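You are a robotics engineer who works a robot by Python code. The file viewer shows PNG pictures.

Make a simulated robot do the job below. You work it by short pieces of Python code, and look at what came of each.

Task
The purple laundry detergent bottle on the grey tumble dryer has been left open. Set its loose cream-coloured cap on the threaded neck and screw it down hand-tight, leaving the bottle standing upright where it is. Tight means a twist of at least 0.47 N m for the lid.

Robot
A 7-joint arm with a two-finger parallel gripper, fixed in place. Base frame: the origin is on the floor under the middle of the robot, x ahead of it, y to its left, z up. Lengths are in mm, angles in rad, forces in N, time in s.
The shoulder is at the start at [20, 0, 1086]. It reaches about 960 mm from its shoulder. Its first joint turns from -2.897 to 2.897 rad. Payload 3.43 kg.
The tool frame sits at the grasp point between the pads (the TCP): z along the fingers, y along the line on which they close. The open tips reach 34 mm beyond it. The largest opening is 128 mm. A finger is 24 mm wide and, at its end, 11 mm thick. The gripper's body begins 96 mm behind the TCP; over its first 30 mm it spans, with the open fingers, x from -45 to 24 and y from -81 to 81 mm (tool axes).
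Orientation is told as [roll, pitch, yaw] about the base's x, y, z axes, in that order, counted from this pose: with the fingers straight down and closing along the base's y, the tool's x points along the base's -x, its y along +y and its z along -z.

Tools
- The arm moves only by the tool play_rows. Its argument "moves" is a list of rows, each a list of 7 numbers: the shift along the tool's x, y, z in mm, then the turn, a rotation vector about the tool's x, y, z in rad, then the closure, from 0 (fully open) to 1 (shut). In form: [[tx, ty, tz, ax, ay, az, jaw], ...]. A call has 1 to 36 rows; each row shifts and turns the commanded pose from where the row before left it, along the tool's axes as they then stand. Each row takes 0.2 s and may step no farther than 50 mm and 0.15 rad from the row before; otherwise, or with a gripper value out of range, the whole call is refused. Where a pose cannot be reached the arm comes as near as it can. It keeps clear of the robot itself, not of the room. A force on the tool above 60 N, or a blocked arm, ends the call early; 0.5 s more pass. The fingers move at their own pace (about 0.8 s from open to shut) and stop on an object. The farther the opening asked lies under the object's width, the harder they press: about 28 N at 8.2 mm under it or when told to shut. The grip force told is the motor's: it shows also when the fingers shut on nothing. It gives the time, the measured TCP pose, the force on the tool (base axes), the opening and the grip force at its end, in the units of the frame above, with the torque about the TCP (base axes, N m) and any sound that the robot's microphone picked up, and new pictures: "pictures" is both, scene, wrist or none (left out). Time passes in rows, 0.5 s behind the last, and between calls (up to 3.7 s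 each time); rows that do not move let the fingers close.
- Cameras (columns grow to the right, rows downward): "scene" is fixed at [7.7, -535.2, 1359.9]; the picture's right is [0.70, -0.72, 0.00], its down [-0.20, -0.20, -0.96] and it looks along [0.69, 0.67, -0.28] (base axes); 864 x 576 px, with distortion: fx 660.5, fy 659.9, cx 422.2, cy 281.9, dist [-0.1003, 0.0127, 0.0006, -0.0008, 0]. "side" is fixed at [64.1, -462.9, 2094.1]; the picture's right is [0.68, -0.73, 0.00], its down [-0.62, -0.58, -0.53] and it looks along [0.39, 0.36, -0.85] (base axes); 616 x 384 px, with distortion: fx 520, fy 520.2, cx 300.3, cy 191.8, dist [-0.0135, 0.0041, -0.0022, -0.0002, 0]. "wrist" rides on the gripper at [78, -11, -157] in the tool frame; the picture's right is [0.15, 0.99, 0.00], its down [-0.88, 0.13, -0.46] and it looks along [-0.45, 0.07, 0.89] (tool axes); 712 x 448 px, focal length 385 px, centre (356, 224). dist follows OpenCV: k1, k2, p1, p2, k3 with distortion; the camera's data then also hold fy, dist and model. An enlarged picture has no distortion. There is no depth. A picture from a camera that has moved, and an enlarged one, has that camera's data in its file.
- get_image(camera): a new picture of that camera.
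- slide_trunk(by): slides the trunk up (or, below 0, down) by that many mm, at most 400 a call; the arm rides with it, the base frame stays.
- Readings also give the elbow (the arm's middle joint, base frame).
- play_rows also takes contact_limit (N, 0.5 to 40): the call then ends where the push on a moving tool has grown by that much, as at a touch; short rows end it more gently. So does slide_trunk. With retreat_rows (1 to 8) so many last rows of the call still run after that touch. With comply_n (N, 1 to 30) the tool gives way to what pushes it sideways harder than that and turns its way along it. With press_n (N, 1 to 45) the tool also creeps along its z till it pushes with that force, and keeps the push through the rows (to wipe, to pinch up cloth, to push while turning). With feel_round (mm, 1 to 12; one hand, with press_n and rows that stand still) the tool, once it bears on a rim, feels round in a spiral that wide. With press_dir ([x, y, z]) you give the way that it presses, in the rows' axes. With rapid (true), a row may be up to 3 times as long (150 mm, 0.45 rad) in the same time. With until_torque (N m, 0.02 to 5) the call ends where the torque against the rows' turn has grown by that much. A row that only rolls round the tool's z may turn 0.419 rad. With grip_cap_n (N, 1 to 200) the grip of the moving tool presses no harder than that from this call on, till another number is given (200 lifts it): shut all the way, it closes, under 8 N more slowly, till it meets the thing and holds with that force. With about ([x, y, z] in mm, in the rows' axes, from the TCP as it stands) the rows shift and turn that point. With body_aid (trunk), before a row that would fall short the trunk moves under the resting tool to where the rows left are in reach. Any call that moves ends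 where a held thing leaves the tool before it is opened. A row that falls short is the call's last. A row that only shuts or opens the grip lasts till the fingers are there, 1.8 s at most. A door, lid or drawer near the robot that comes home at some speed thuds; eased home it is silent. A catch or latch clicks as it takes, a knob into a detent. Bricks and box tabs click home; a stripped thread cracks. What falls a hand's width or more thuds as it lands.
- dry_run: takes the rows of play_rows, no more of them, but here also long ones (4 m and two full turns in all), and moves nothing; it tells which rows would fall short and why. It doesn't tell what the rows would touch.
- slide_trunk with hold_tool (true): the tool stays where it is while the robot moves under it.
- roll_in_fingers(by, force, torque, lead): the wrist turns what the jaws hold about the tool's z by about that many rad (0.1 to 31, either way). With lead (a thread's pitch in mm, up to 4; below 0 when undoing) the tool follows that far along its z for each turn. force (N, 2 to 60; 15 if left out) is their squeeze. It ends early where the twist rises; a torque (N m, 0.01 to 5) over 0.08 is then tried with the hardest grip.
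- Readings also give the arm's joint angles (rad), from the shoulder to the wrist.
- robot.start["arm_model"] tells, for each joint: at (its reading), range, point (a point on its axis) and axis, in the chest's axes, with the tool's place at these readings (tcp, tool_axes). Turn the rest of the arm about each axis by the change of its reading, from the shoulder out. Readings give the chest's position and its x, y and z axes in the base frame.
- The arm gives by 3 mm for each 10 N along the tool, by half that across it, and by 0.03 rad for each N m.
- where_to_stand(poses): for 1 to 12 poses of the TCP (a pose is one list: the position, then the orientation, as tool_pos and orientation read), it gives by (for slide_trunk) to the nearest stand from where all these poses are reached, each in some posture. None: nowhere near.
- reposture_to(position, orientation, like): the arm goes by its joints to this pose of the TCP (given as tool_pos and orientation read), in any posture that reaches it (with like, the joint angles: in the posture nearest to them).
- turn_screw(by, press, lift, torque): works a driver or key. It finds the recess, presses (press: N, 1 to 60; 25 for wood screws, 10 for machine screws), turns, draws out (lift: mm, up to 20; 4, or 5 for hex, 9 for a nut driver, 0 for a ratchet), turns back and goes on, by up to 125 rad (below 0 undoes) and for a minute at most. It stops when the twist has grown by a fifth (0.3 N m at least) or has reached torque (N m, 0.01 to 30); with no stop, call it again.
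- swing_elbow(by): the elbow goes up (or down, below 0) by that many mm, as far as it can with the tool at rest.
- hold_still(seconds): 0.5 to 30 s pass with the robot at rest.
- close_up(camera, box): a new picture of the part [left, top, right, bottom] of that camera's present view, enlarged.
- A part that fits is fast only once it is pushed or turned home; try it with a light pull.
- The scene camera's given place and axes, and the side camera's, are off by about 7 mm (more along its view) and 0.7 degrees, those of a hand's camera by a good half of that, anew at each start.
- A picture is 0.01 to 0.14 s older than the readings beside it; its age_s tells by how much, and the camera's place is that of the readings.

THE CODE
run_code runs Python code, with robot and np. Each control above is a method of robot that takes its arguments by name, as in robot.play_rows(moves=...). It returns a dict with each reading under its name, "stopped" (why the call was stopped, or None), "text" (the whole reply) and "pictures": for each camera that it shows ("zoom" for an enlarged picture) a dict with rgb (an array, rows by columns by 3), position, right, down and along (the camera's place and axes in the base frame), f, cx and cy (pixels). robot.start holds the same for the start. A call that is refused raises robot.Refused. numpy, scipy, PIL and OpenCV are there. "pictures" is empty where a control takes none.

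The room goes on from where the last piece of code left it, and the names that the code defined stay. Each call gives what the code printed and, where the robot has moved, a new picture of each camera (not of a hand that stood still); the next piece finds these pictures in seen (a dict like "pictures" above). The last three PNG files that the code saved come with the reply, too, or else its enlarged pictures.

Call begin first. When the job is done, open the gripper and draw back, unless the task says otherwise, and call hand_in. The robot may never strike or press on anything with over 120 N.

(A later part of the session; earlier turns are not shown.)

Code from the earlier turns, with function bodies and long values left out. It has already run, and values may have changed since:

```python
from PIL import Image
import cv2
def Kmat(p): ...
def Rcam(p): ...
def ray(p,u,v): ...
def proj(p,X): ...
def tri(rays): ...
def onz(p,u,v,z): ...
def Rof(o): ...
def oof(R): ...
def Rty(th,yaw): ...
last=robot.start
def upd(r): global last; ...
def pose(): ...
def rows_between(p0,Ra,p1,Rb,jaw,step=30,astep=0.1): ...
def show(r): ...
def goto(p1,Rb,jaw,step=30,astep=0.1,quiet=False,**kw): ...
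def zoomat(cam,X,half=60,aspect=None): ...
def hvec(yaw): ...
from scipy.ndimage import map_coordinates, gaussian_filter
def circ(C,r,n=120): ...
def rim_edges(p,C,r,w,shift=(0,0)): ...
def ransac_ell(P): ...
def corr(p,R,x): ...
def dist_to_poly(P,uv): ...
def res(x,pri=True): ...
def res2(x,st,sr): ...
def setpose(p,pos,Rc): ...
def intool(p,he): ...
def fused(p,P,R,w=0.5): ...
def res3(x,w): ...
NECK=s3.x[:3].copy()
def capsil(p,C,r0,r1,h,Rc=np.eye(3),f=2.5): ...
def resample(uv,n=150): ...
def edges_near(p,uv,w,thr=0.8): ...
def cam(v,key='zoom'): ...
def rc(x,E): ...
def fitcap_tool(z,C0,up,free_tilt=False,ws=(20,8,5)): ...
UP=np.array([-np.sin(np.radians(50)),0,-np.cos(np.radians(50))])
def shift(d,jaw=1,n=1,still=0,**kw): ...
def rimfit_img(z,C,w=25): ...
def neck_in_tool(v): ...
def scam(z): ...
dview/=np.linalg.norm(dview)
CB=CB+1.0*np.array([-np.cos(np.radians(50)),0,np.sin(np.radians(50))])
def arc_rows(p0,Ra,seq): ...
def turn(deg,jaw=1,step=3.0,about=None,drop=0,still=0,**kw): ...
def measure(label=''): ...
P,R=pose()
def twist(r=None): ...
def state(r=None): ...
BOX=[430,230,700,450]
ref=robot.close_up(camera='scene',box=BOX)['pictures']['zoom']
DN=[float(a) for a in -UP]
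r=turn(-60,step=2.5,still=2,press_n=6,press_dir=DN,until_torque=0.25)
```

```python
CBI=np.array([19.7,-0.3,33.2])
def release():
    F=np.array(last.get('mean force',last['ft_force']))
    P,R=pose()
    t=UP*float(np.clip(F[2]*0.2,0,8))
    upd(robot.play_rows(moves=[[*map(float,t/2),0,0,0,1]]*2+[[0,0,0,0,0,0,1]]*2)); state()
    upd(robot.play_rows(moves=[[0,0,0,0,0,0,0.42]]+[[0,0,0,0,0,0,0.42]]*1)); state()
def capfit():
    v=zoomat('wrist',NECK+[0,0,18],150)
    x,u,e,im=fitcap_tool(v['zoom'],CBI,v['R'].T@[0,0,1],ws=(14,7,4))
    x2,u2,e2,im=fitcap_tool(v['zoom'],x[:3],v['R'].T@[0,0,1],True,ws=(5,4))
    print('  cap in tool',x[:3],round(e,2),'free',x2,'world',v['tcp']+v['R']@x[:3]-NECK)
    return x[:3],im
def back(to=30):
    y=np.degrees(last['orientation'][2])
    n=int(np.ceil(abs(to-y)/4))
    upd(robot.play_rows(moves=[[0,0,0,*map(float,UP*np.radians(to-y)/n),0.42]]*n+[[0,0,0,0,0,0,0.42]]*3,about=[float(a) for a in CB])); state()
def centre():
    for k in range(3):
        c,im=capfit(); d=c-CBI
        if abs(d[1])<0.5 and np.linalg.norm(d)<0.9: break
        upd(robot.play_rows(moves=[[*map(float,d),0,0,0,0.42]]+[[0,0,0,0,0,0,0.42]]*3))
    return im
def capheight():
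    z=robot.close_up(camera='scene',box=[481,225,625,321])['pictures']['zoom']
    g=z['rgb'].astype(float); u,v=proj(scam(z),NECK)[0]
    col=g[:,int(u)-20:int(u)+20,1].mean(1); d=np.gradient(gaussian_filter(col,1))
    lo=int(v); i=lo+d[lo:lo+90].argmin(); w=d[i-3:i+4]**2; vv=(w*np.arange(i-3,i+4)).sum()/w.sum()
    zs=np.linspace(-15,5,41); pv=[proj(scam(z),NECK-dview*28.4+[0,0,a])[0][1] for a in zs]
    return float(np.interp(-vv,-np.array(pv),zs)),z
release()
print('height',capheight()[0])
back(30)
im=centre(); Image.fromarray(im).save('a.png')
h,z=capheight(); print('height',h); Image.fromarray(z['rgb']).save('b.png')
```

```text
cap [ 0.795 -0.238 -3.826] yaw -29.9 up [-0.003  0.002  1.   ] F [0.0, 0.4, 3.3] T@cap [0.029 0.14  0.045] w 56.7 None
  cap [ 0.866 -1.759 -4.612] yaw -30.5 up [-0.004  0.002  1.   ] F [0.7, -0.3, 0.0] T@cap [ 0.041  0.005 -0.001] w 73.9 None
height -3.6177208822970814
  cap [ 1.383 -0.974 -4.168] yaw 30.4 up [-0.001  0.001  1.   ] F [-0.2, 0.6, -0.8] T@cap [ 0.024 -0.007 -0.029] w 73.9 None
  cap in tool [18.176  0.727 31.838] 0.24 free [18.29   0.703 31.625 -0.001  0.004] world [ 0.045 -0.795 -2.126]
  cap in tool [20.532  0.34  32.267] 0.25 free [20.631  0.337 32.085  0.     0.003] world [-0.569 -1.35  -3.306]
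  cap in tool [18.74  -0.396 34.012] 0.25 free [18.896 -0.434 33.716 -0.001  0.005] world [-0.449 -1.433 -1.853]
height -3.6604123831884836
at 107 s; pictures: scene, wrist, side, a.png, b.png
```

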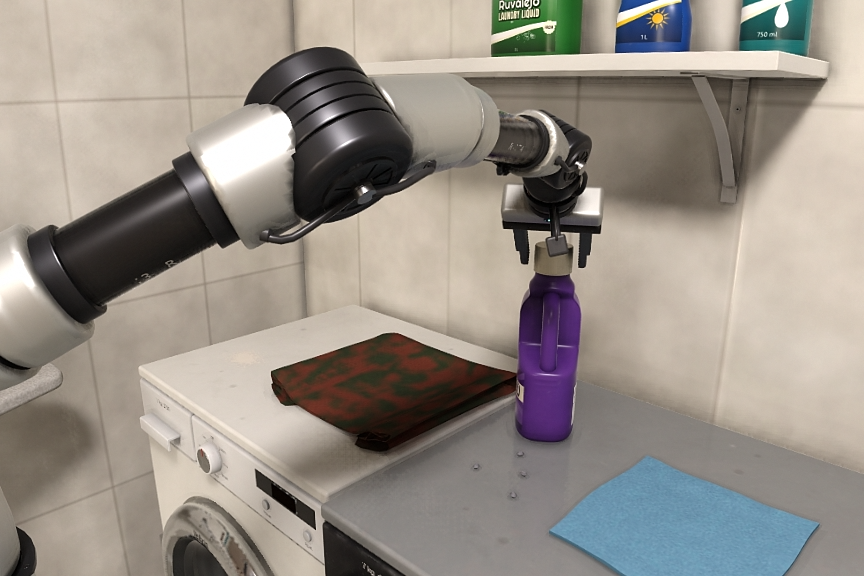

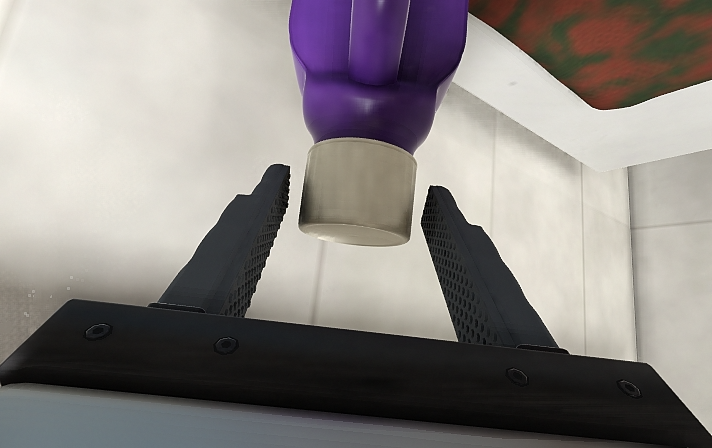

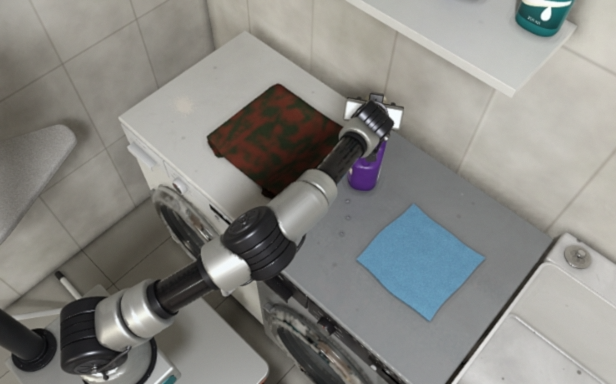

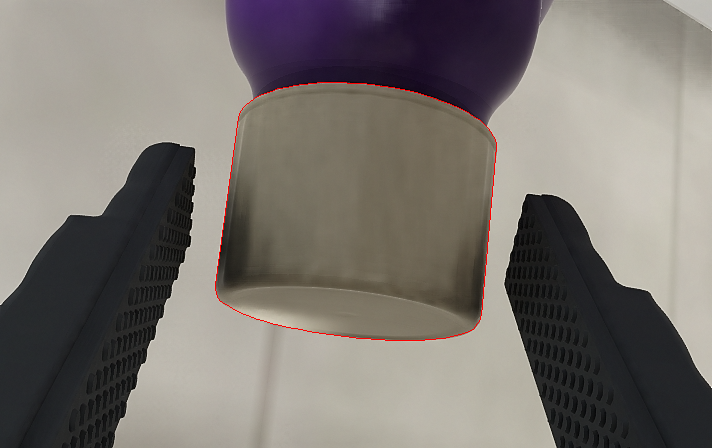

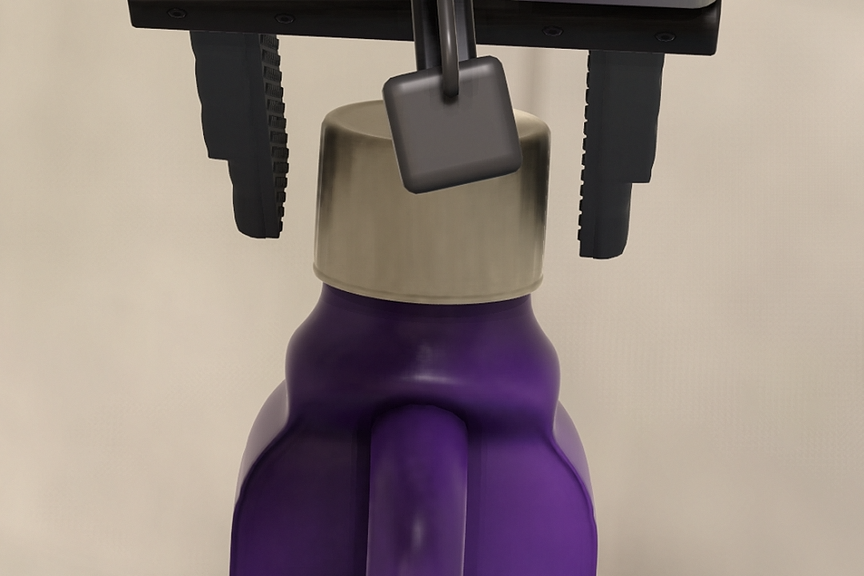

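```python
def grip():
    upd(robot.play_rows(moves=[[0,0,0,0,0,0,0.5],[0,0,0,0,0,0,0.5]]))
    upd(robot.play_rows(moves=[[0,0,0,0,0,0,1.0]]*2,grip_cap_n=7))
    upd(robot.play_rows(moves=[[0,0,0,0,0,0,1.0]]*3,grip_cap_n=200)); state(); print('  grip',last['finger_force'])
def turnq(deg,step=2.5,still=2,**kw):
    n=int(np.ceil(abs(deg)/step))
    rows=[[0,0,0,*map(float,UP*np.radians(deg)/n),1]]*n+[[0,0,0,0,0,0,1]]*still
    r=upd(robot.play_rows(moves=rows,about=[float(a) for a in CB],**kw)); state(); return r
def bottle():
    z=robot.close_up(camera='scene',box=BOX)['pictures']['zoom']
    out=[]
    a=cv2.cvtColor(ref['rgb'],cv2.COLOR_RGB2GRAY).astype(np.float32); b=cv2.cvtColor(z['rgb'],cv2.COLOR_RGB2GRAY).astype(np.float32)
    for (x0,y0,x1,y1) in [(295,385,330,455),(350,335,415,385),(420,500,460,560),(420,130,480,220)]:
        m=cv2.matchTemplate(b[y0-20:min(y1+15,576),x0-70:x1+70],a[y0:y1,x0:x1],cv2.TM_CCOEFF_NORMED); _,mx,_,l=cv2.minMaxLoc(m)
        out.append((l[0]-70,l[1]-20,round(mx,2)))
    print('  bottle shift px (label, handle foot, base, shoulder)',out); return z
grip()
upd(robot.play_rows(moves=[[0,0,0,0,0,0,1]]*5,press_n=8,press_dir=DN)); state()
r=turnq(-60,press_n=8,press_dir=DN,until_torque=0.25)
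print('height',capheight()[0]); z=bottle()
```

```text
cap [ 0.396 -0.298 -3.068] yaw 30.3 up [-0.001  0.001  1.   ] F [-0.5, -0.5, 0.0] T@cap [ 0.008 -0.028  0.023] w 56.3 None
  grip 26.7
  cap [ 0.454 -0.206 -2.998] yaw 30.3 up [-0.005 -0.002  1.   ] F [0.8, 0.1, 9.0] T@cap [-0.076  0.228  0.004] w 56.3 None
  cap [ 0.864 -0.828 -3.399] yaw -29.6 up [-0.009  0.008  1.   ] F [-1.1, -1.1, 7.6] T@cap [-0.065  0.013  0.061] w 56.3 None
height -4.3477426747767085
  bottle shift px (label, handle foot, base, shoulder) [(0, 0, 0.96), (0, 0, 1.0), (0, 0, 1.0), (0, 0, 0.99)]
at 117 s; pictures: scene, wrist, side, 179_zoom.png, 180_zoom.png
```

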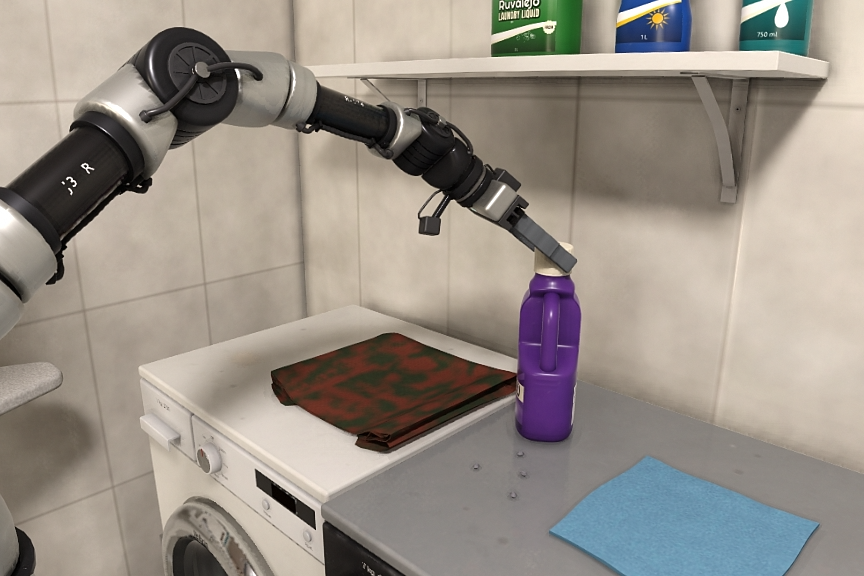

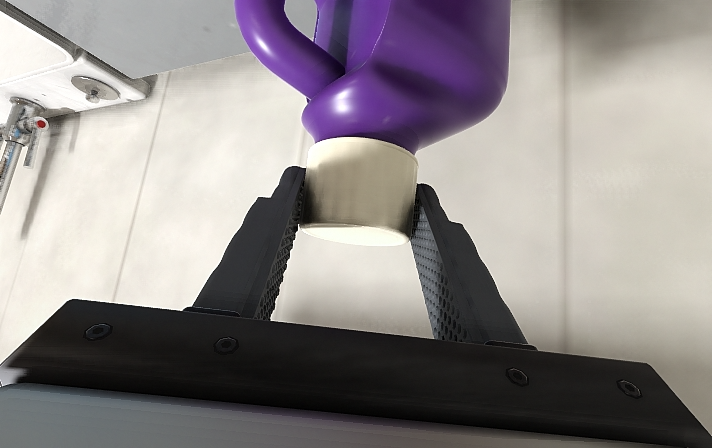

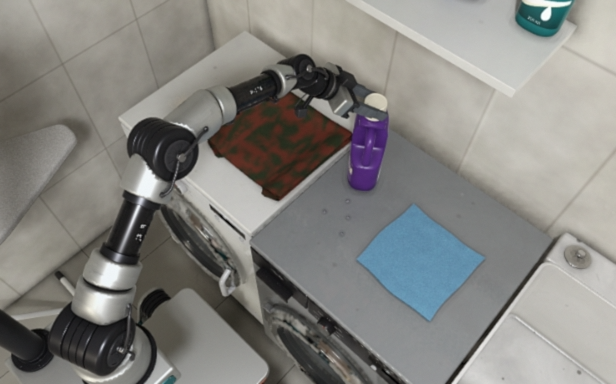

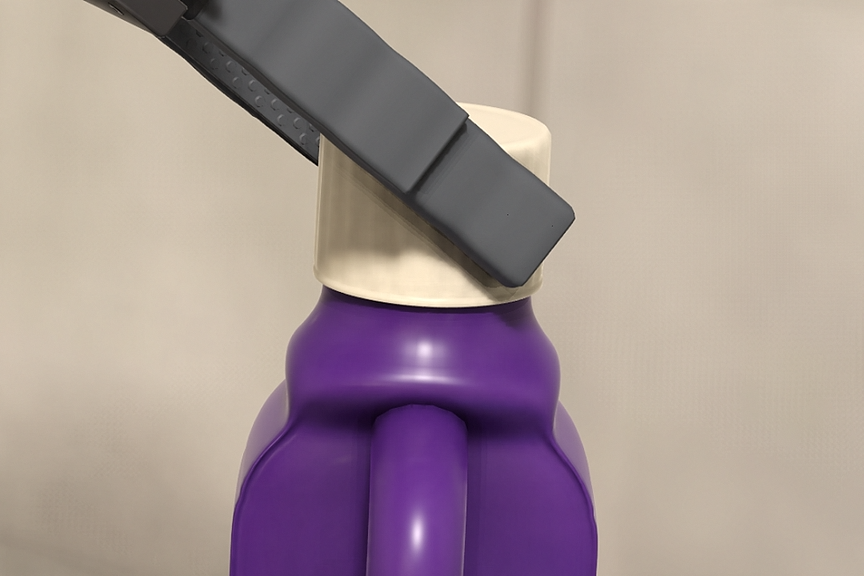

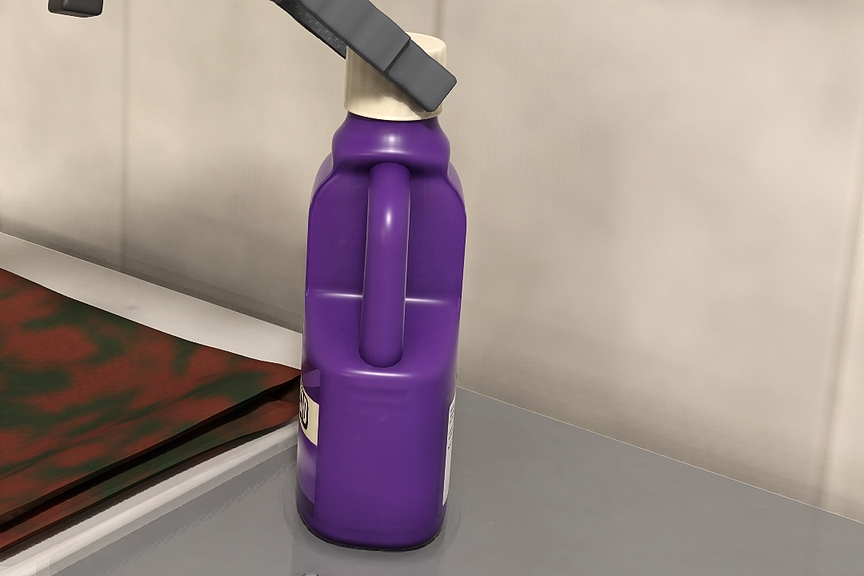

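```python
total=120
def level():
    P,R=pose(); u=R@UP
    if np.hypot(*u[:2])>0.006:
        rv=R.T@np.cross(u,[0,0,1])
        upd(robot.play_rows(moves=[[0,0,0,*map(float,rv),0.42]]+[[0,0,0,0,0,0,0.42]]*2,about=[float(a) for a in CB])); state()
def stroke(press=8,ut=0.25):
    global total
    release(); back(30); level(); centre(); grip()
    upd(robot.play_rows(moves=[[0,0,0,0,0,0,1]]*5,press_n=press,press_dir=DN)); state()
    y0=np.degrees(last['orientation'][2])
    r=turnq(-60,press_n=press,press_dir=DN,until_torque=ut)
    total+=y0-np.degrees(last['orientation'][2])
    print('total',total,'height',capheight()[0]); bottle()
    return r
for k in range(2):
    r=stroke()
    if r['stopped'] or twist()[2]>0.2: break
```

```text
cap [ 0.852 -0.748 -3.399] yaw -29.8 up [-0.01   0.008  1.   ] F [-0.6, -0.9, 5.0] T@cap [-0.031 -0.041  0.065] w 56.3 None
  cap [ 0.686 -0.817 -3.428] yaw -29.7 up [-0.008  0.007  1.   ] F [0.6, -0.9, -0.9] T@cap [0.026 0.021 0.027] w 74.4 None
  cap [ 1.474 -0.316 -6.712] yaw 29.7 up [-0.004 -0.002  1.   ] F [0.5, 0.7, -0.9] T@cap [-0.029  0.007  0.045] w 74.4 None
  cap in tool [19.868  0.069 31.961] 0.31 free [20.041  0.035 31.794 -0.001  0.006] world [-0.4   -1.189 -6.054]
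  cap in tool [19.006 -0.736 32.668] 0.4 free [19.441 -0.837 32.363 -0.004  0.016] world [-1.45  -0.647 -7.443]
  cap in tool [17.089 -0.694 31.654] 0.25 free [17.183 -0.699 31.479  0.     0.003] world [-1.484 -1.787 -3.82 ]
  cap [-0.126  0.084 -2.212] yaw 29.7 up [-0.004 -0.002  1.   ] F [-0.4, 0.7, 0.1] T@cap [-0.036 -0.013 -0.001] w 56.9 None
  grip 26.5
  cap [-0.148  0.168 -2.17 ] yaw 29.7 up [-0.006 -0.004  1.   ] F [0.2, 0.9, 9.5] T@cap [-0.098  0.284 -0.01 ] w 56.9 None
  cap [ 1.417 -0.246 -4.484] yaw -29.9 up [-0.006  0.003  1.   ] F [-0.1, 0.3, 7.0] T@cap [-0.092  0.091  0.057] w 56.9 None
total 179.64490647311868 height -4.984298650871139
  bottle shift px (label, handle foot, base, shoulder) [(0, 0, 0.97), (0, 0, 1.0), (0, 0, 1.0), (0, 0, 1.0)]
  cap [ 1.578 -0.212 -4.47 ] yaw -30.1 up [-0.008  0.001  1.   ] F [-0.1, 0.5, 6.7] T@cap [-0.061  0.058  0.055] w 56.9 None
  cap [ 1.478 -0.212 -4.57 ] yaw -30.1 up [-0.008  0.001  1.   ] F [1.0, -0.3, 0.6] T@cap [-0.005  0.004  0.007] w 73.5 None
  cap [ 1.625 -0.605 -9.526] yaw 29.7 up [-0.003 -0.002  1.   ] F [-0.2, -0.1, 0.1] T@cap [-0.017 -0.006  0.03 ] w 73.5 None
  cap in tool [19.544 -0.077 32.236] 0.5 free [19.83  -0.129 32.066 -0.003  0.011] world [ 0.189 -1.398 -8.793]
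  cap in tool [17.59  -0.167 30.999] 0.26 free [17.745 -0.239 30.713 -0.003  0.004] world [-0.606 -0.228 -3.6  ]
  cap in tool [18.578  0.077 33.049] 0.25 free [18.715  0.027 32.812 -0.002  0.004] world [ 0.092 -1.448 -4.971]
  cap [ 0.159  1.036 -4.326] yaw 29.7 up [-0.004 -0.001  1.   ] F [-0.1, 0.8, 0.0] T@cap [-0.039 -0.044 -0.04 ] w 56.8 None
  grip 26.8
  cap [ 0.2    1.156 -4.256] yaw 29.7 up [-0.008 -0.004  1.   ] F [1.2, 0.0, 8.1] T@cap [-0.136  0.233  0.028] w 56.8 None
  cap [ 0.293 -0.887 -4.584] yaw -30.0 up [-0.005  0.003  1.   ] F [0.0, -1.4, 7.3] T@cap [-0.037  0.098  0.067] w 56.8 None
total 239.34710872575045 height -5.615909134465617
  bottle shift px (label, handle foot, base, shoulder) [(0, 0, 0.96), (0, 0, 1.0), (0, 0, 1.0), (0, 0, 1.0)]
at 153 s; pictures: scene, wrist, side, 211_zoom.png, 218_zoom.png, 219_zoom.png
```

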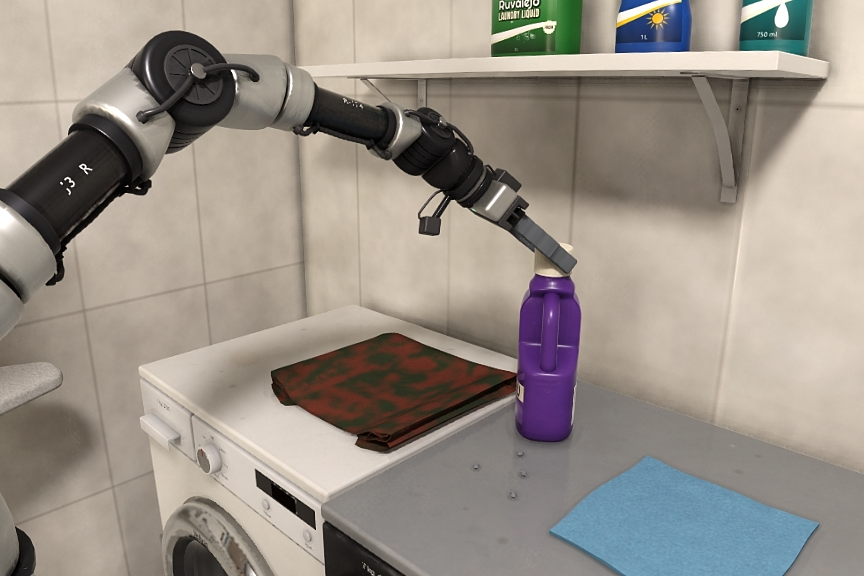

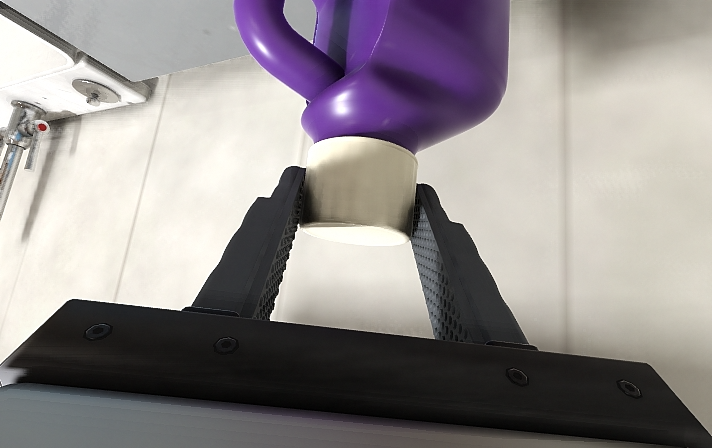

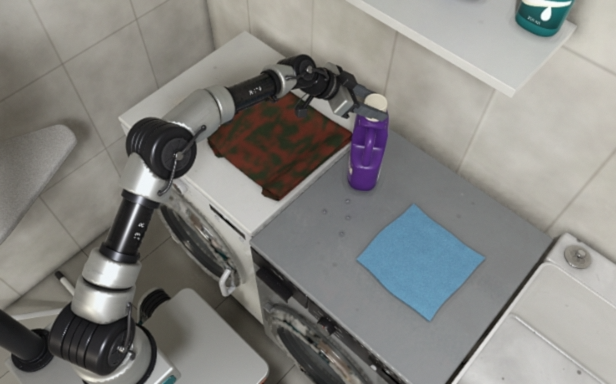

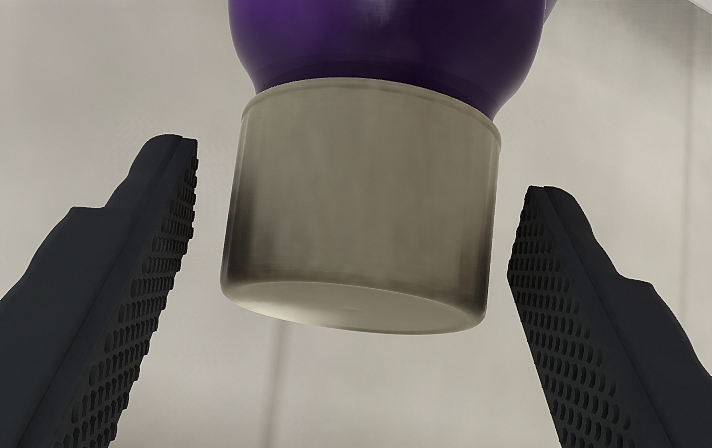

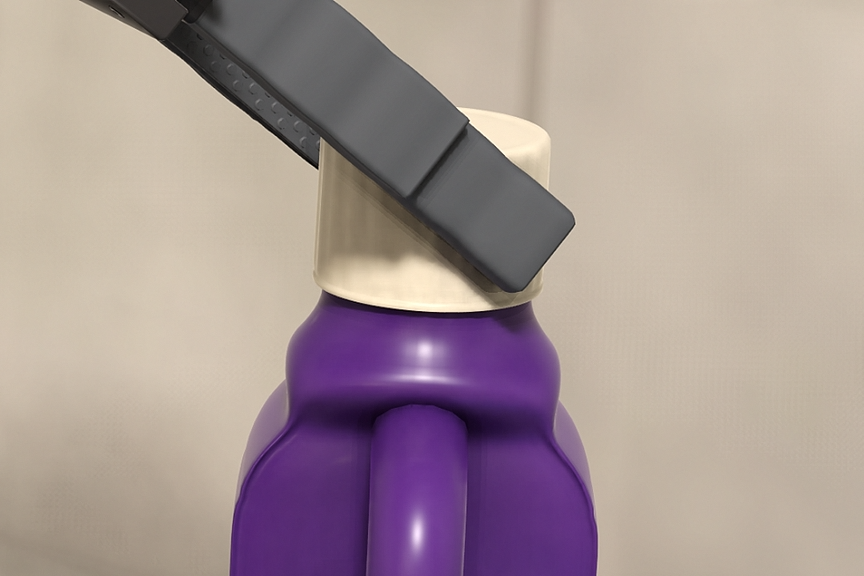

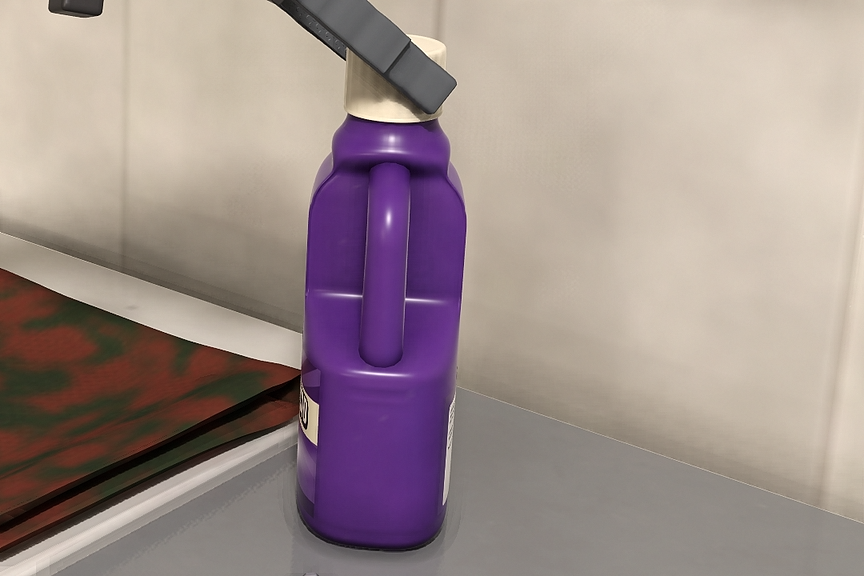

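```python
def back(to=30):
    y=np.degrees(last['orientation'][2])
    n=int(np.ceil(abs(to-y)/4))
    upd(robot.play_rows(moves=[[*map(float,UP*3.5/n),*map(float,UP*np.radians(to-y)/n),0.42]]*n+[[0,0,0,0,0,0,0.42]]*3,about=[float(a) for a in CB])); state()
def centre():
    for k in range(3):
        c,im=capfit(); d=c-CBI
        dv=d@UP; dh=d-dv*UP
        if abs(d[1])<0.5 and np.linalg.norm(dh)<0.8 and abs(dv)<1.5: break
        upd(robot.play_rows(moves=[[*map(float,d*0.85),0,0,0,0.42]]+[[0,0,0,0,0,0,0.42]]*3))
    return im
for k in range(2):
    r=stroke(press=10,ut=0.2)
    if r['stopped'] or twist()[2]>0.18: break
print(r['text'])
```

```text
cap [ 0.575 -1.117 -4.484] yaw -30.0 up [-0.005  0.004  1.   ] F [-0.9, 0.1, 5.0] T@cap [-0.158 -0.022  0.055] w 56.8 None
  cap [ 0.283 -0.976 -4.47 ] yaw -30.0 up [-0.006  0.005  1.   ] F [-0.4, -0.3, 0.5] T@cap [ 0.004 -0.018  0.006] w 74.0 None
  cap [ 1.339 -0.159 -4.798] yaw 29.5 up [-0.005 -0.002  1.   ] F [0.2, -0.8, -0.3] T@cap [0.051 0.004 0.011] w 74.0 None
  cap in tool [20.252 -0.253 31.969] 0.26 free [20.394 -0.234 31.696  0.002  0.004] world [-0.59  -1.421 -4.442]
  cap in tool [19.796 -0.206 32.912] 0.25 free [19.91  -0.225 32.692 -0.     0.004] world [-0.827 -1.181 -5.093]
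  cap [ 0.243 -0.39  -5.084] yaw 30.0 up [-0.006 -0.001  1.   ] F [0.0, -0.2, -0.7] T@cap [ 0.062 -0.029 -0.008] w 56.6 None
  grip 26.6
  cap [ 0.238 -0.263 -5.128] yaw 30.1 up [-0.01  -0.004  1.   ] F [0.6, 0.2, 11.8] T@cap [-0.059  0.277  0.052] w 56.6 None
  cap [ 1.429 -1.406 -5.042] yaw 15.8 up [-0.009 -0.002  1.   ] F [-1.6, -1.3, 1.5] T@cap [ 0.062 -0.008 -0.138] w 56.6 stopped in row 7: the torque grew by the amount asked; the commanded pose is now the measured one
total 253.67105360402104 height -5.644549942690963
  bottle shift px (label, handle foot, base, shoulder) [(-6, -3, 0.63), (-9, -1, 0.93), (-5, 0, 0.92), (1, -2, 0.96)]
time_s: 166.1
tool_pos: [821.8, -9.6, 1133.4]
orientation: [-0.001, -0.882, 0.275]
ft_force: [-1.6, -1.3, 1.5]
torque: [0.02, 0.03, -0.15]
gripper_width: 56.6
finger_force: 26.8
joint angles: [0.419, 0.864, 0.599, 1.175, -0.237, 0.367, -0.288]
elbow: [293.8, -103.9, 1379.1]
joints allow a turn about the tool's z of: [4.189, -3.142]
trunk travel left (down, up): [-230.0, 94.0]
chest position: [-1.8, -0.0, 1167.5]
chest axes: [[1.0, 0.0, 0.0002], [0.0, 1.0, 0.0001], [-0.0002, -0.0001, 1.0]]
stopped in row 7: the torque grew by the amount asked; the commanded pose is now the measured one
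at 166 s; pictures: scene, wrist, side, 228_zoom.png, 234_zoom.png, 235_zoom.png
```

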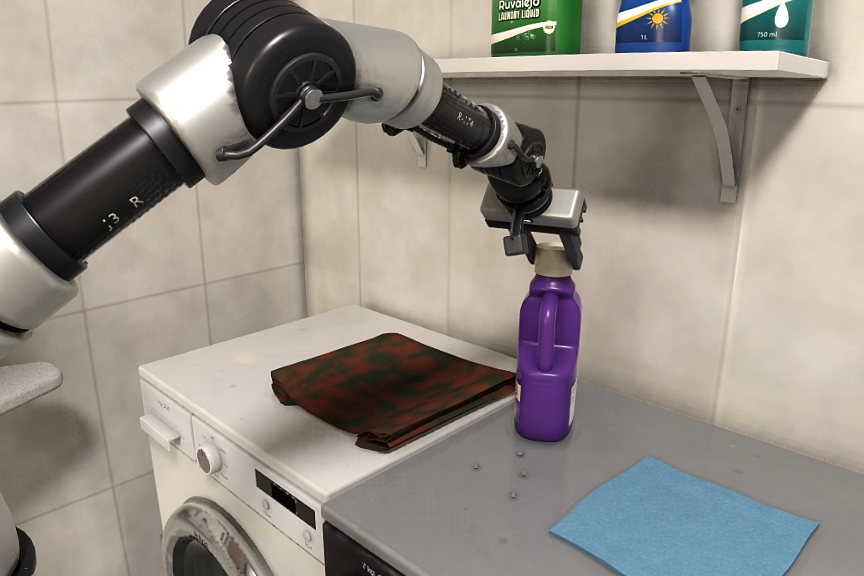

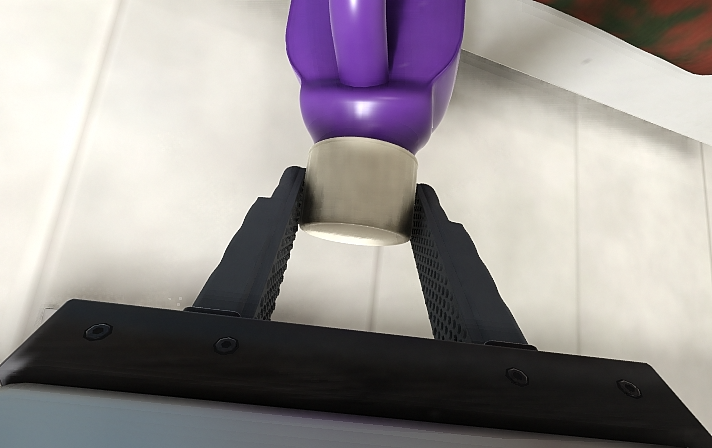

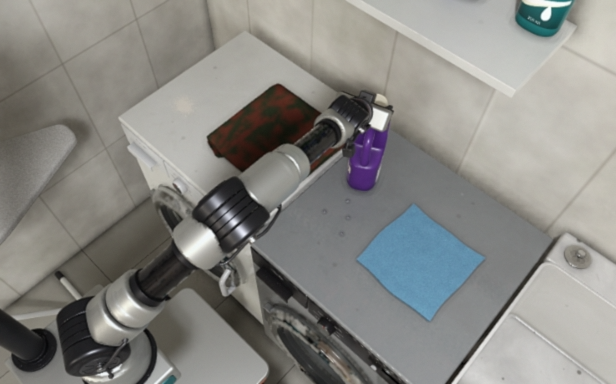

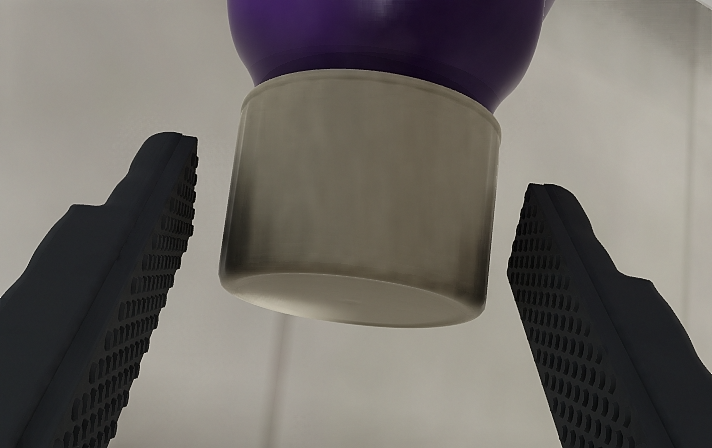

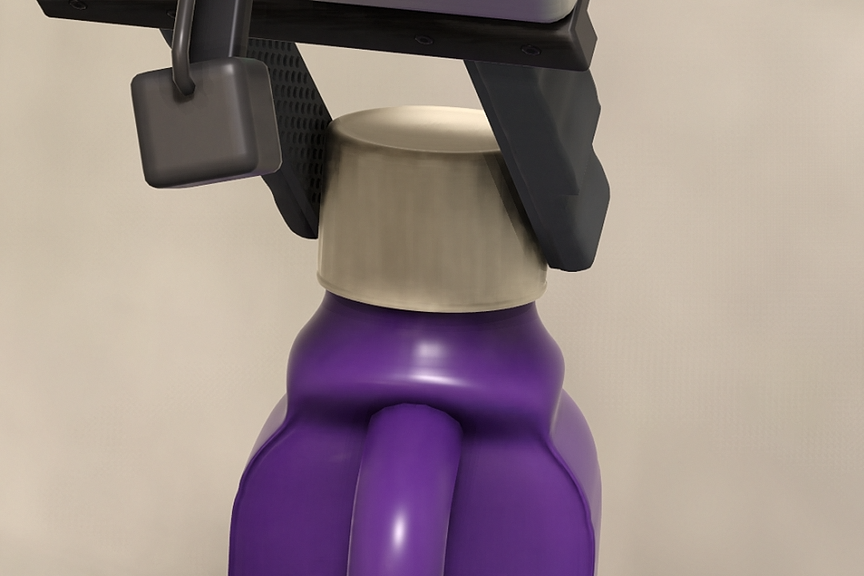

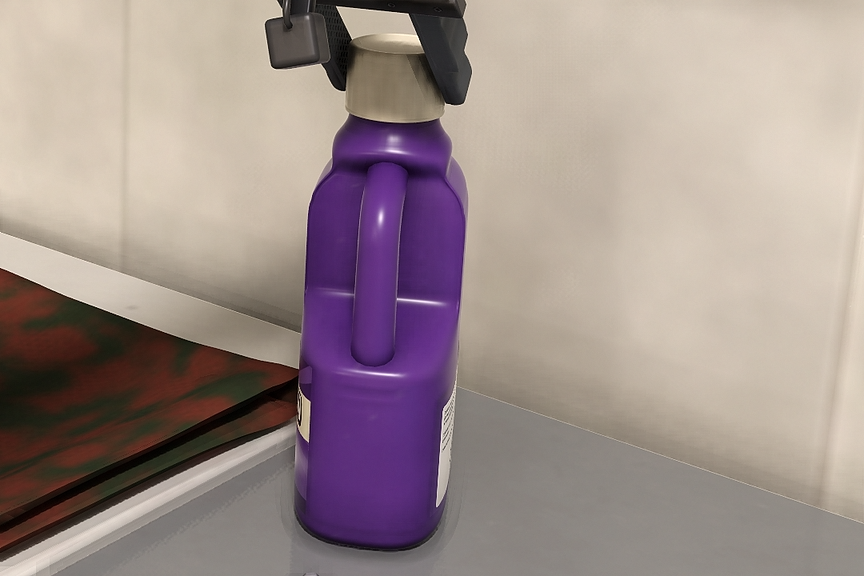

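```python
release()
y=np.degrees(last['orientation'][2]); n=4
upd(robot.play_rows(moves=[[0,0,0,*map(float,UP*np.radians(30-y)/n),0.42]]*n+[[0,0,0,0,0,0,0.42]]*3,about=[float(a) for a in CB])); state()
level(); centre(); grip()
ref0=ref
ref=robot.close_up(camera='scene',box=BOX)['pictures']['zoom']
for pn in (10,18,25):
    r=upd(robot.play_rows(moves=[[0,0,0,0,0,0,1]]*6,press_n=pn,press_dir=DN)); state(); print(r.get('mean force'))
    c,im=capfit()
bottle()
Image.fromarray(im).save('a.png')
```

```text
cap [ 1.429 -1.406 -5.142] yaw 15.8 up [-0.009 -0.002  1.   ] F [-0.3, -1.3, 2.2] T@cap [ 0.049  0.069 -0.093] w 56.6 None
  cap [ 2.029 -1.506 -5.742] yaw 15.8 up [-0.009 -0.002  1.   ] F [-0.7, 0.5, -0.7] T@cap [-0.036 -0.025  0.031] w 74.3 None
  cap [ 0.927 -1.408 -5.911] yaw 30.1 up [-0.006  0.002  1.   ] F [0.4, -0.6, -0.7] T@cap [0.057 0.016 0.   ] w 74.3 None
  cap [ 2.327 -0.308 -6.411] yaw 30.1 up [-0.006  0.002  1.   ] F [0.5, 0.5, 0.3] T@cap [0.04  0.012 0.007] w 74.3 None
  cap in tool [19.434 -1.286 31.787] 0.28 free [19.644 -1.318 31.386 -0.001  0.006] world [ 1.252 -2.286 -5.303]
  cap in tool [19.732 -0.057 33.034] 0.27 free [19.907 -0.106 32.691 -0.002  0.005] world [ 0.71  -3.242 -5.434]
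  cap [ 1.494 -2.275 -5.426] yaw 29.6 up [-0.    -0.007  1.   ] F [0.2, -0.2, -0.1] T@cap [-0.012 -0.004 -0.006] w 56.8 None
  grip 27.2
  cap [ 1.645 -2.245 -5.47 ] yaw 29.5 up [-0.004 -0.008  1.   ] F [1.3, 0.2, 10.6] T@cap [-0.052  0.406  0.047] w 56.8 None
[0.75, 0.3, 8.29]
  cap in tool [19.935 -0.48  32.639] 0.29 free [20.038 -0.524 32.416 -0.001  0.003] world [ 0.463 -3.363 -5.304]
  cap [ 1.761 -2.185 -5.485] yaw 29.6 up [-0.01 -0.01  1.  ] F [0.6, 0.6, 17.7] T@cap [-0.098  0.49  -0.173] w 56.8 None
[0.86, 0.54, 15.35]
  cap in tool [20.026 -0.424 32.521] 0.29 free [20.104 -0.465 32.342 -0.002  0.002] world [ 0.42  -3.328 -5.323]
  cap [ 2.003 -2.17  -5.599] yaw 29.7 up [-0.016 -0.011  1.   ] F [-0.1, 0.1, 25.6] T@cap [-0.076  0.469 -0.152] w 56.7 None
[0.27, 0.82, 22.7]
  cap in tool [20.02  -0.36  32.493] 0.31 free [20.183 -0.42  32.161 -0.002  0.004] world [ 0.612 -3.266 -5.424]
  bottle shift px (label, handle foot, base, shoulder) [(0, 0, 1.0), (0, 0, 1.0), (0, 0, 1.0), (0, 0, 1.0)]
at 178 s; pictures: scene, wrist, side, a.png
```

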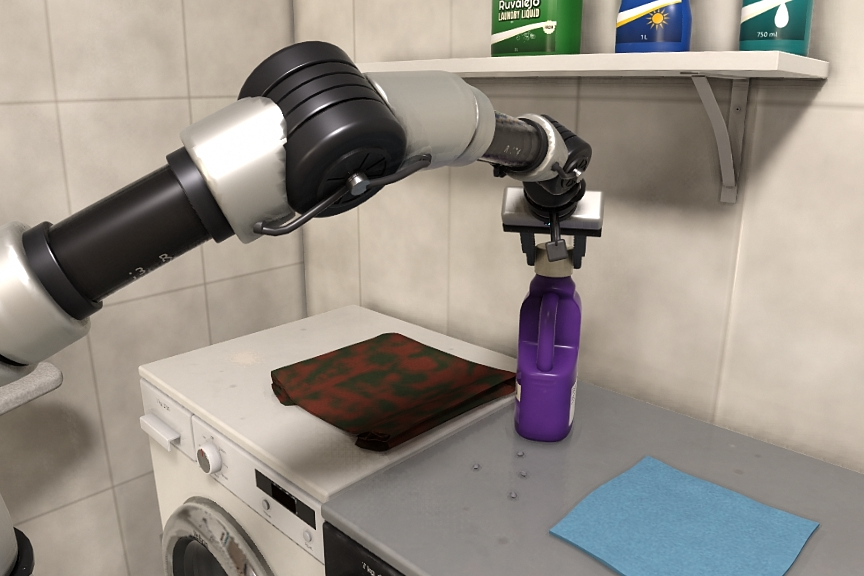

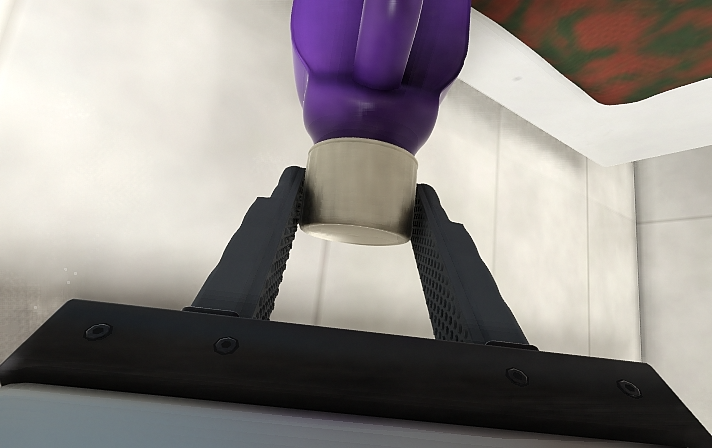

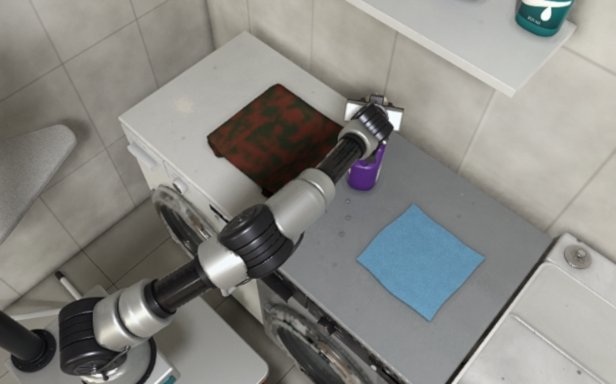

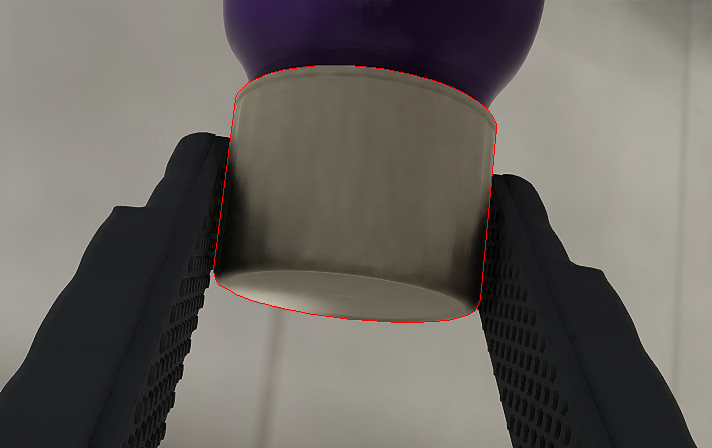

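```python
def bq():
    z=robot.close_up(camera='scene',box=BOX)['pictures']['zoom']
    a=cv2.cvtColor(ref['rgb'],cv2.COLOR_RGB2GRAY).astype(np.float32); b=cv2.cvtColor(z['rgb'],cv2.COLOR_RGB2GRAY).astype(np.float32)
    x0,y0,x1,y1=(342,335,407,385)
    m=cv2.matchTemplate(b[y0-20:y1+15,x0-70:x1+70],a[y0:y1,x0:x1],cv2.TM_CCOEFF_NORMED); _,mx,_,l=cv2.minMaxLoc(m)
    r_=m[l[1],l[0]-1:l[0]+2]; sub=0.5*(r_[0]-r_[2])/(r_[0]-2*r_[1]+r_[2])
    return l[0]-70+sub
def creep(n,press,target,step=1.0,maxb=4):
    b0=bq()
    for k in range(n):
        r=turnq(-step,step=step/2+1e-6,still=2,press_n=press,press_dir=DN)
        b=bq(); print('     twist %.3f bottle px %.1f'%(twist()[2],b))
        if r['stopped'] or twist()[2]>target or abs(b-b0)>maxb: break
creep(14,25,0.6)
```

```text
cap [ 1.987 -2.172 -5.57 ] yaw 29.5 up [-0.018 -0.012  1.   ] F [0.4, -0.5, 25.1] T@cap [-0.031  0.433  0.289] w 56.7 None
     twist 0.289 bottle px -0.0
  cap [ 2.143 -2.214 -5.526] yaw 28.6 up [-0.022 -0.011  1.   ] F [1.4, -0.3, 24.2] T@cap [-0.016  0.423  0.354] w 56.7 None
     twist 0.354 bottle px -0.1
  cap [ 0.762 -1.121 -6.641] yaw 27.4 up [-0.021 -0.01   1.   ] F [0.6, 0.0, 25.5] T@cap [-0.038  0.424  0.364] w 56.7 None
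     twist 0.364 bottle px -0.1
  cap [ 0.775 -1.166 -6.626] yaw 26.9 up [-0.023 -0.009  1.   ] F [1.2, 0.6, 25.3] T@cap [-0.035  0.446  0.4  ] w 56.7 None
     twist 0.400 bottle px -0.1
  cap [ 0.833 -1.314 -6.712] yaw 25.7 up [-0.024 -0.009  1.   ] F [1.5, -0.2, 23.9] T@cap [-0.021  0.442  0.432] w 56.9 None
     twist 0.432 bottle px -0.5
  cap [ 0.782 -1.467 -6.682] yaw 24.8 up [-0.025 -0.01   1.   ] F [0.3, 0.0, 25.0] T@cap [-0.011  0.458  0.412] w 56.9 None
     twist 0.412 bottle px -1.3
  cap [ 1.113 -1.925 -5.538] yaw 23.7 up [-0.029 -0.01   1.   ] F [-0.3, -0.9, 24.1] T@cap [0.103 0.389 0.411] w 56.8 None
     twist 0.411 bottle px -2.1
  cap [ 1.122 -1.842 -5.453] yaw 23.0 up [-0.027 -0.011  1.   ] F [-1.2, -0.1, 23.9] T@cap [0.048 0.084 0.465] w 56.8 None
     twist 0.465 bottle px -2.9
  cap [ 1.064 -1.44  -6.182] yaw 21.7 up [-0.025 -0.01   1.   ] F [-0.3, -0.7, 23.7] T@cap [0.228 0.235 0.468] w 56.8 None
     twist 0.468 bottle px -4.3
at 187 s; pictures: scene, wrist, side, 275_zoom.png, 277_zoom.png, 279_zoom.png
```

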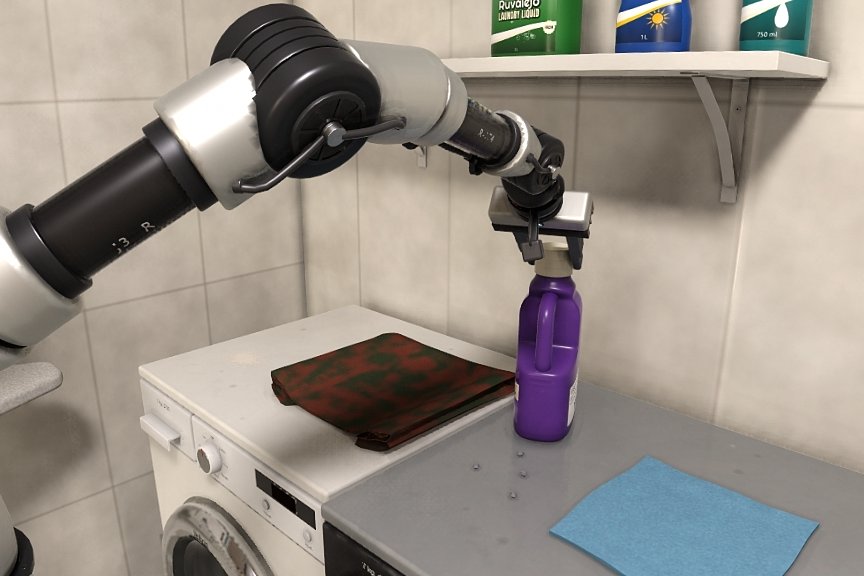

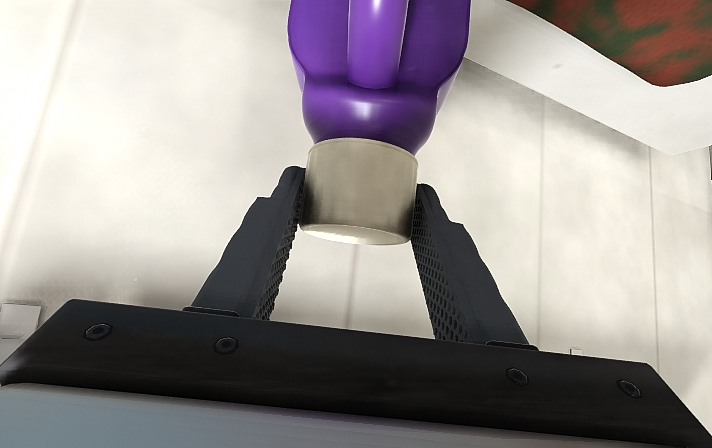

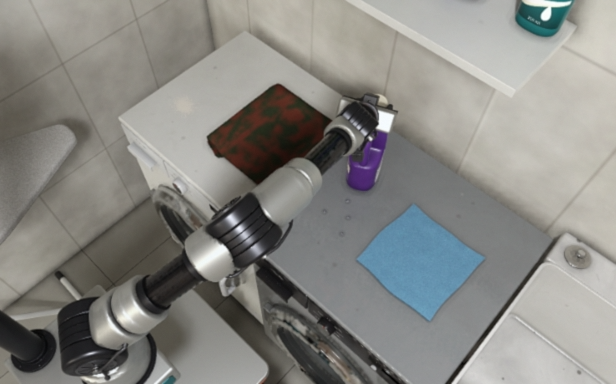

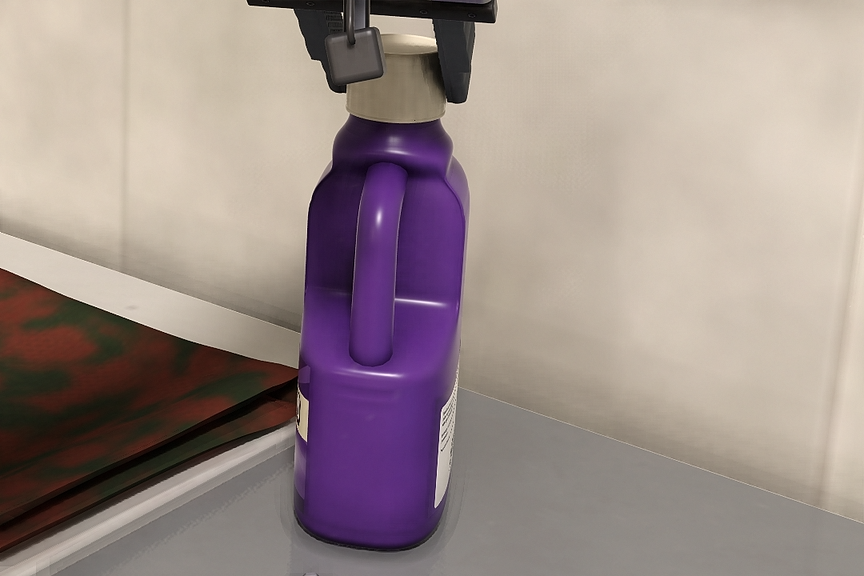

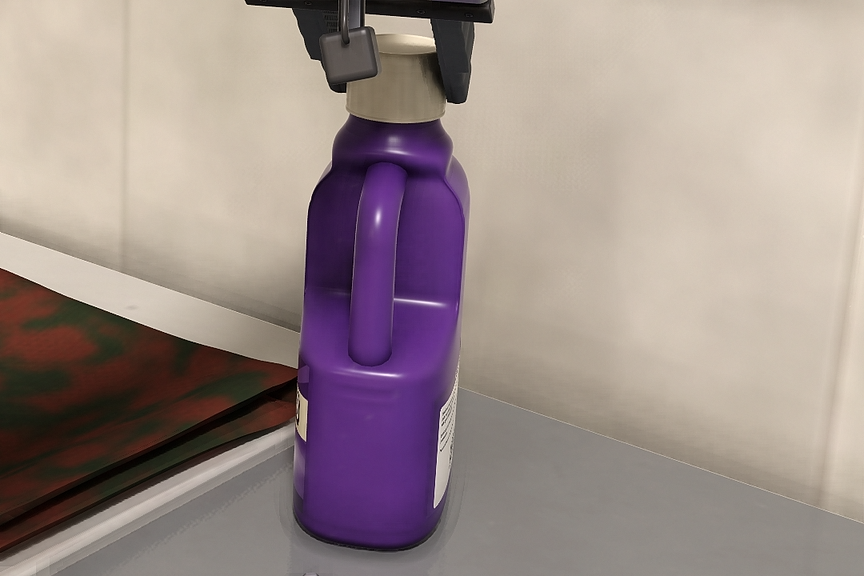

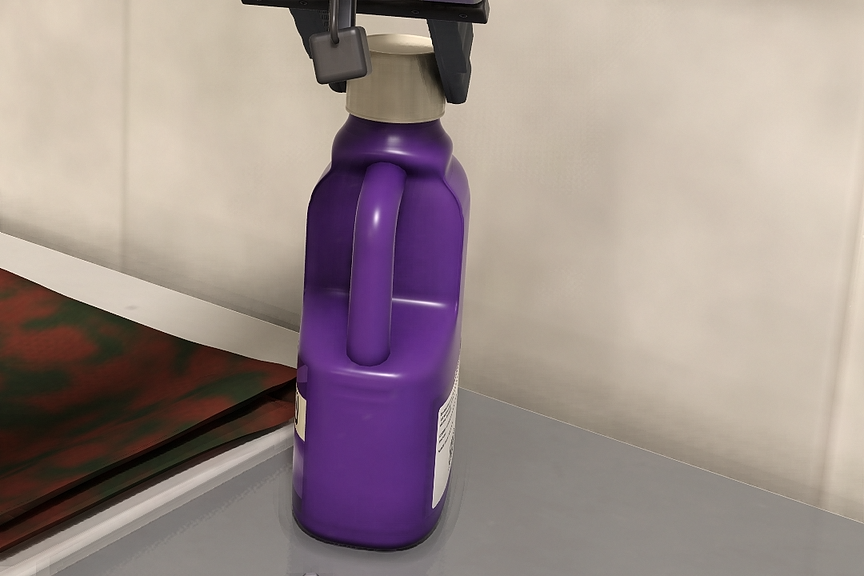

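```python
c,im=capfit()
def unwind(press):
    for k in range(6):
        if twist()[2]<0.1: break
        turnq(0.5,step=0.5,still=2,press_n=press,press_dir=DN)
    for pn in [p for p in (30,22,14,7,2) if p<press]:
        upd(robot.play_rows(moves=[[0,0,0,0,0,0,1]]*4,press_n=pn,press_dir=DN)); state()
unwind(25); print(bq())
release()
y=np.degrees(last['orientation'][2]); n=4
upd(robot.play_rows(moves=[[0,0,0,*map(float,UP*np.radians(30-y)/n),0.42]]*n+[[0,0,0,0,0,0,0.42]]*3,about=[float(a) for a in CB])); state()
level(); im=centre(); print(bq())
Image.fromarray(im).save('a.png')
```

```text
cap in tool [20.105 -0.361 32.56 ] 0.44 free [20.43  -0.406 31.854 -0.001  0.008] world [-0.468 -2.331 -6.129]
  cap [ 1.179 -1.441 -6.123] yaw 21.8 up [-0.029 -0.012  1.   ] F [-1.6, -0.2, 25.3] T@cap [0.249 0.173 0.234] w 56.8 None
  cap [ 1.124 -1.459 -6.093] yaw 22.0 up [-0.031 -0.013  0.999] F [-1.1, -1.2, 24.4] T@cap [0.268 0.13  0.181] w 56.8 None
  cap [ 1.017 -1.444 -6.078] yaw 22.3 up [-0.031 -0.014  0.999] F [-2.1, -0.1, 24.9] T@cap [0.283 0.101 0.069] w 56.8 None
  cap [ 1.005 -1.516 -6.078] yaw 22.4 up [-0.031 -0.014  0.999] F [-1.6, 1.1, 22.9] T@cap [ 0.14  -0.019  0.036] w 56.8 None
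  cap [ 1.058 -1.495 -6.093] yaw 22.3 up [-0.03  -0.015  0.999] F [-4.9, -1.1, 16.4] T@cap [ 0.366 -0.229  0.047] w 56.8 None
  cap [ 1.071 -1.467 -6.038] yaw 22.3 up [-0.027 -0.013  1.   ] F [-2.1, 0.7, 7.6] T@cap [ 0.332 -0.501  0.009] w 56.8 None
  cap [ 1.145 -1.386 -5.927] yaw 22.3 up [-0.021 -0.012  1.   ] F [-1.7, -0.3, 3.3] T@cap [ 0.312 -0.447  0.035] w 56.8 None
-2.242115
  cap [ 1.022 -1.568 -5.985] yaw 22.2 up [-0.018 -0.011  1.   ] F [-1.4, 0.3, 2.4] T@cap [ 0.196 -0.488  0.008] w 56.8 None
  cap [ 1.85 -0.45 -7.14] yaw 22.3 up [ 0.    -0.006  1.   ] F [0.2, -0.8, -0.2] T@cap [ 0.02  -0.005  0.001] w 73.9 None
  cap [ 0.522 -1.498 -5.154] yaw 30.2 up [ 0.    -0.003  1.   ] F [-0.3, 0.2, 0.1] T@cap [-0.018 -0.03   0.026] w 73.9 None
  cap in tool [19.154 -0.54  32.364] 0.28 free [19.296 -0.571 32.094 -0.001  0.004] world [-0.367 -2.534 -4.201]
-4.0961194
at 197 s; pictures: scene, wrist, side, a.png
```

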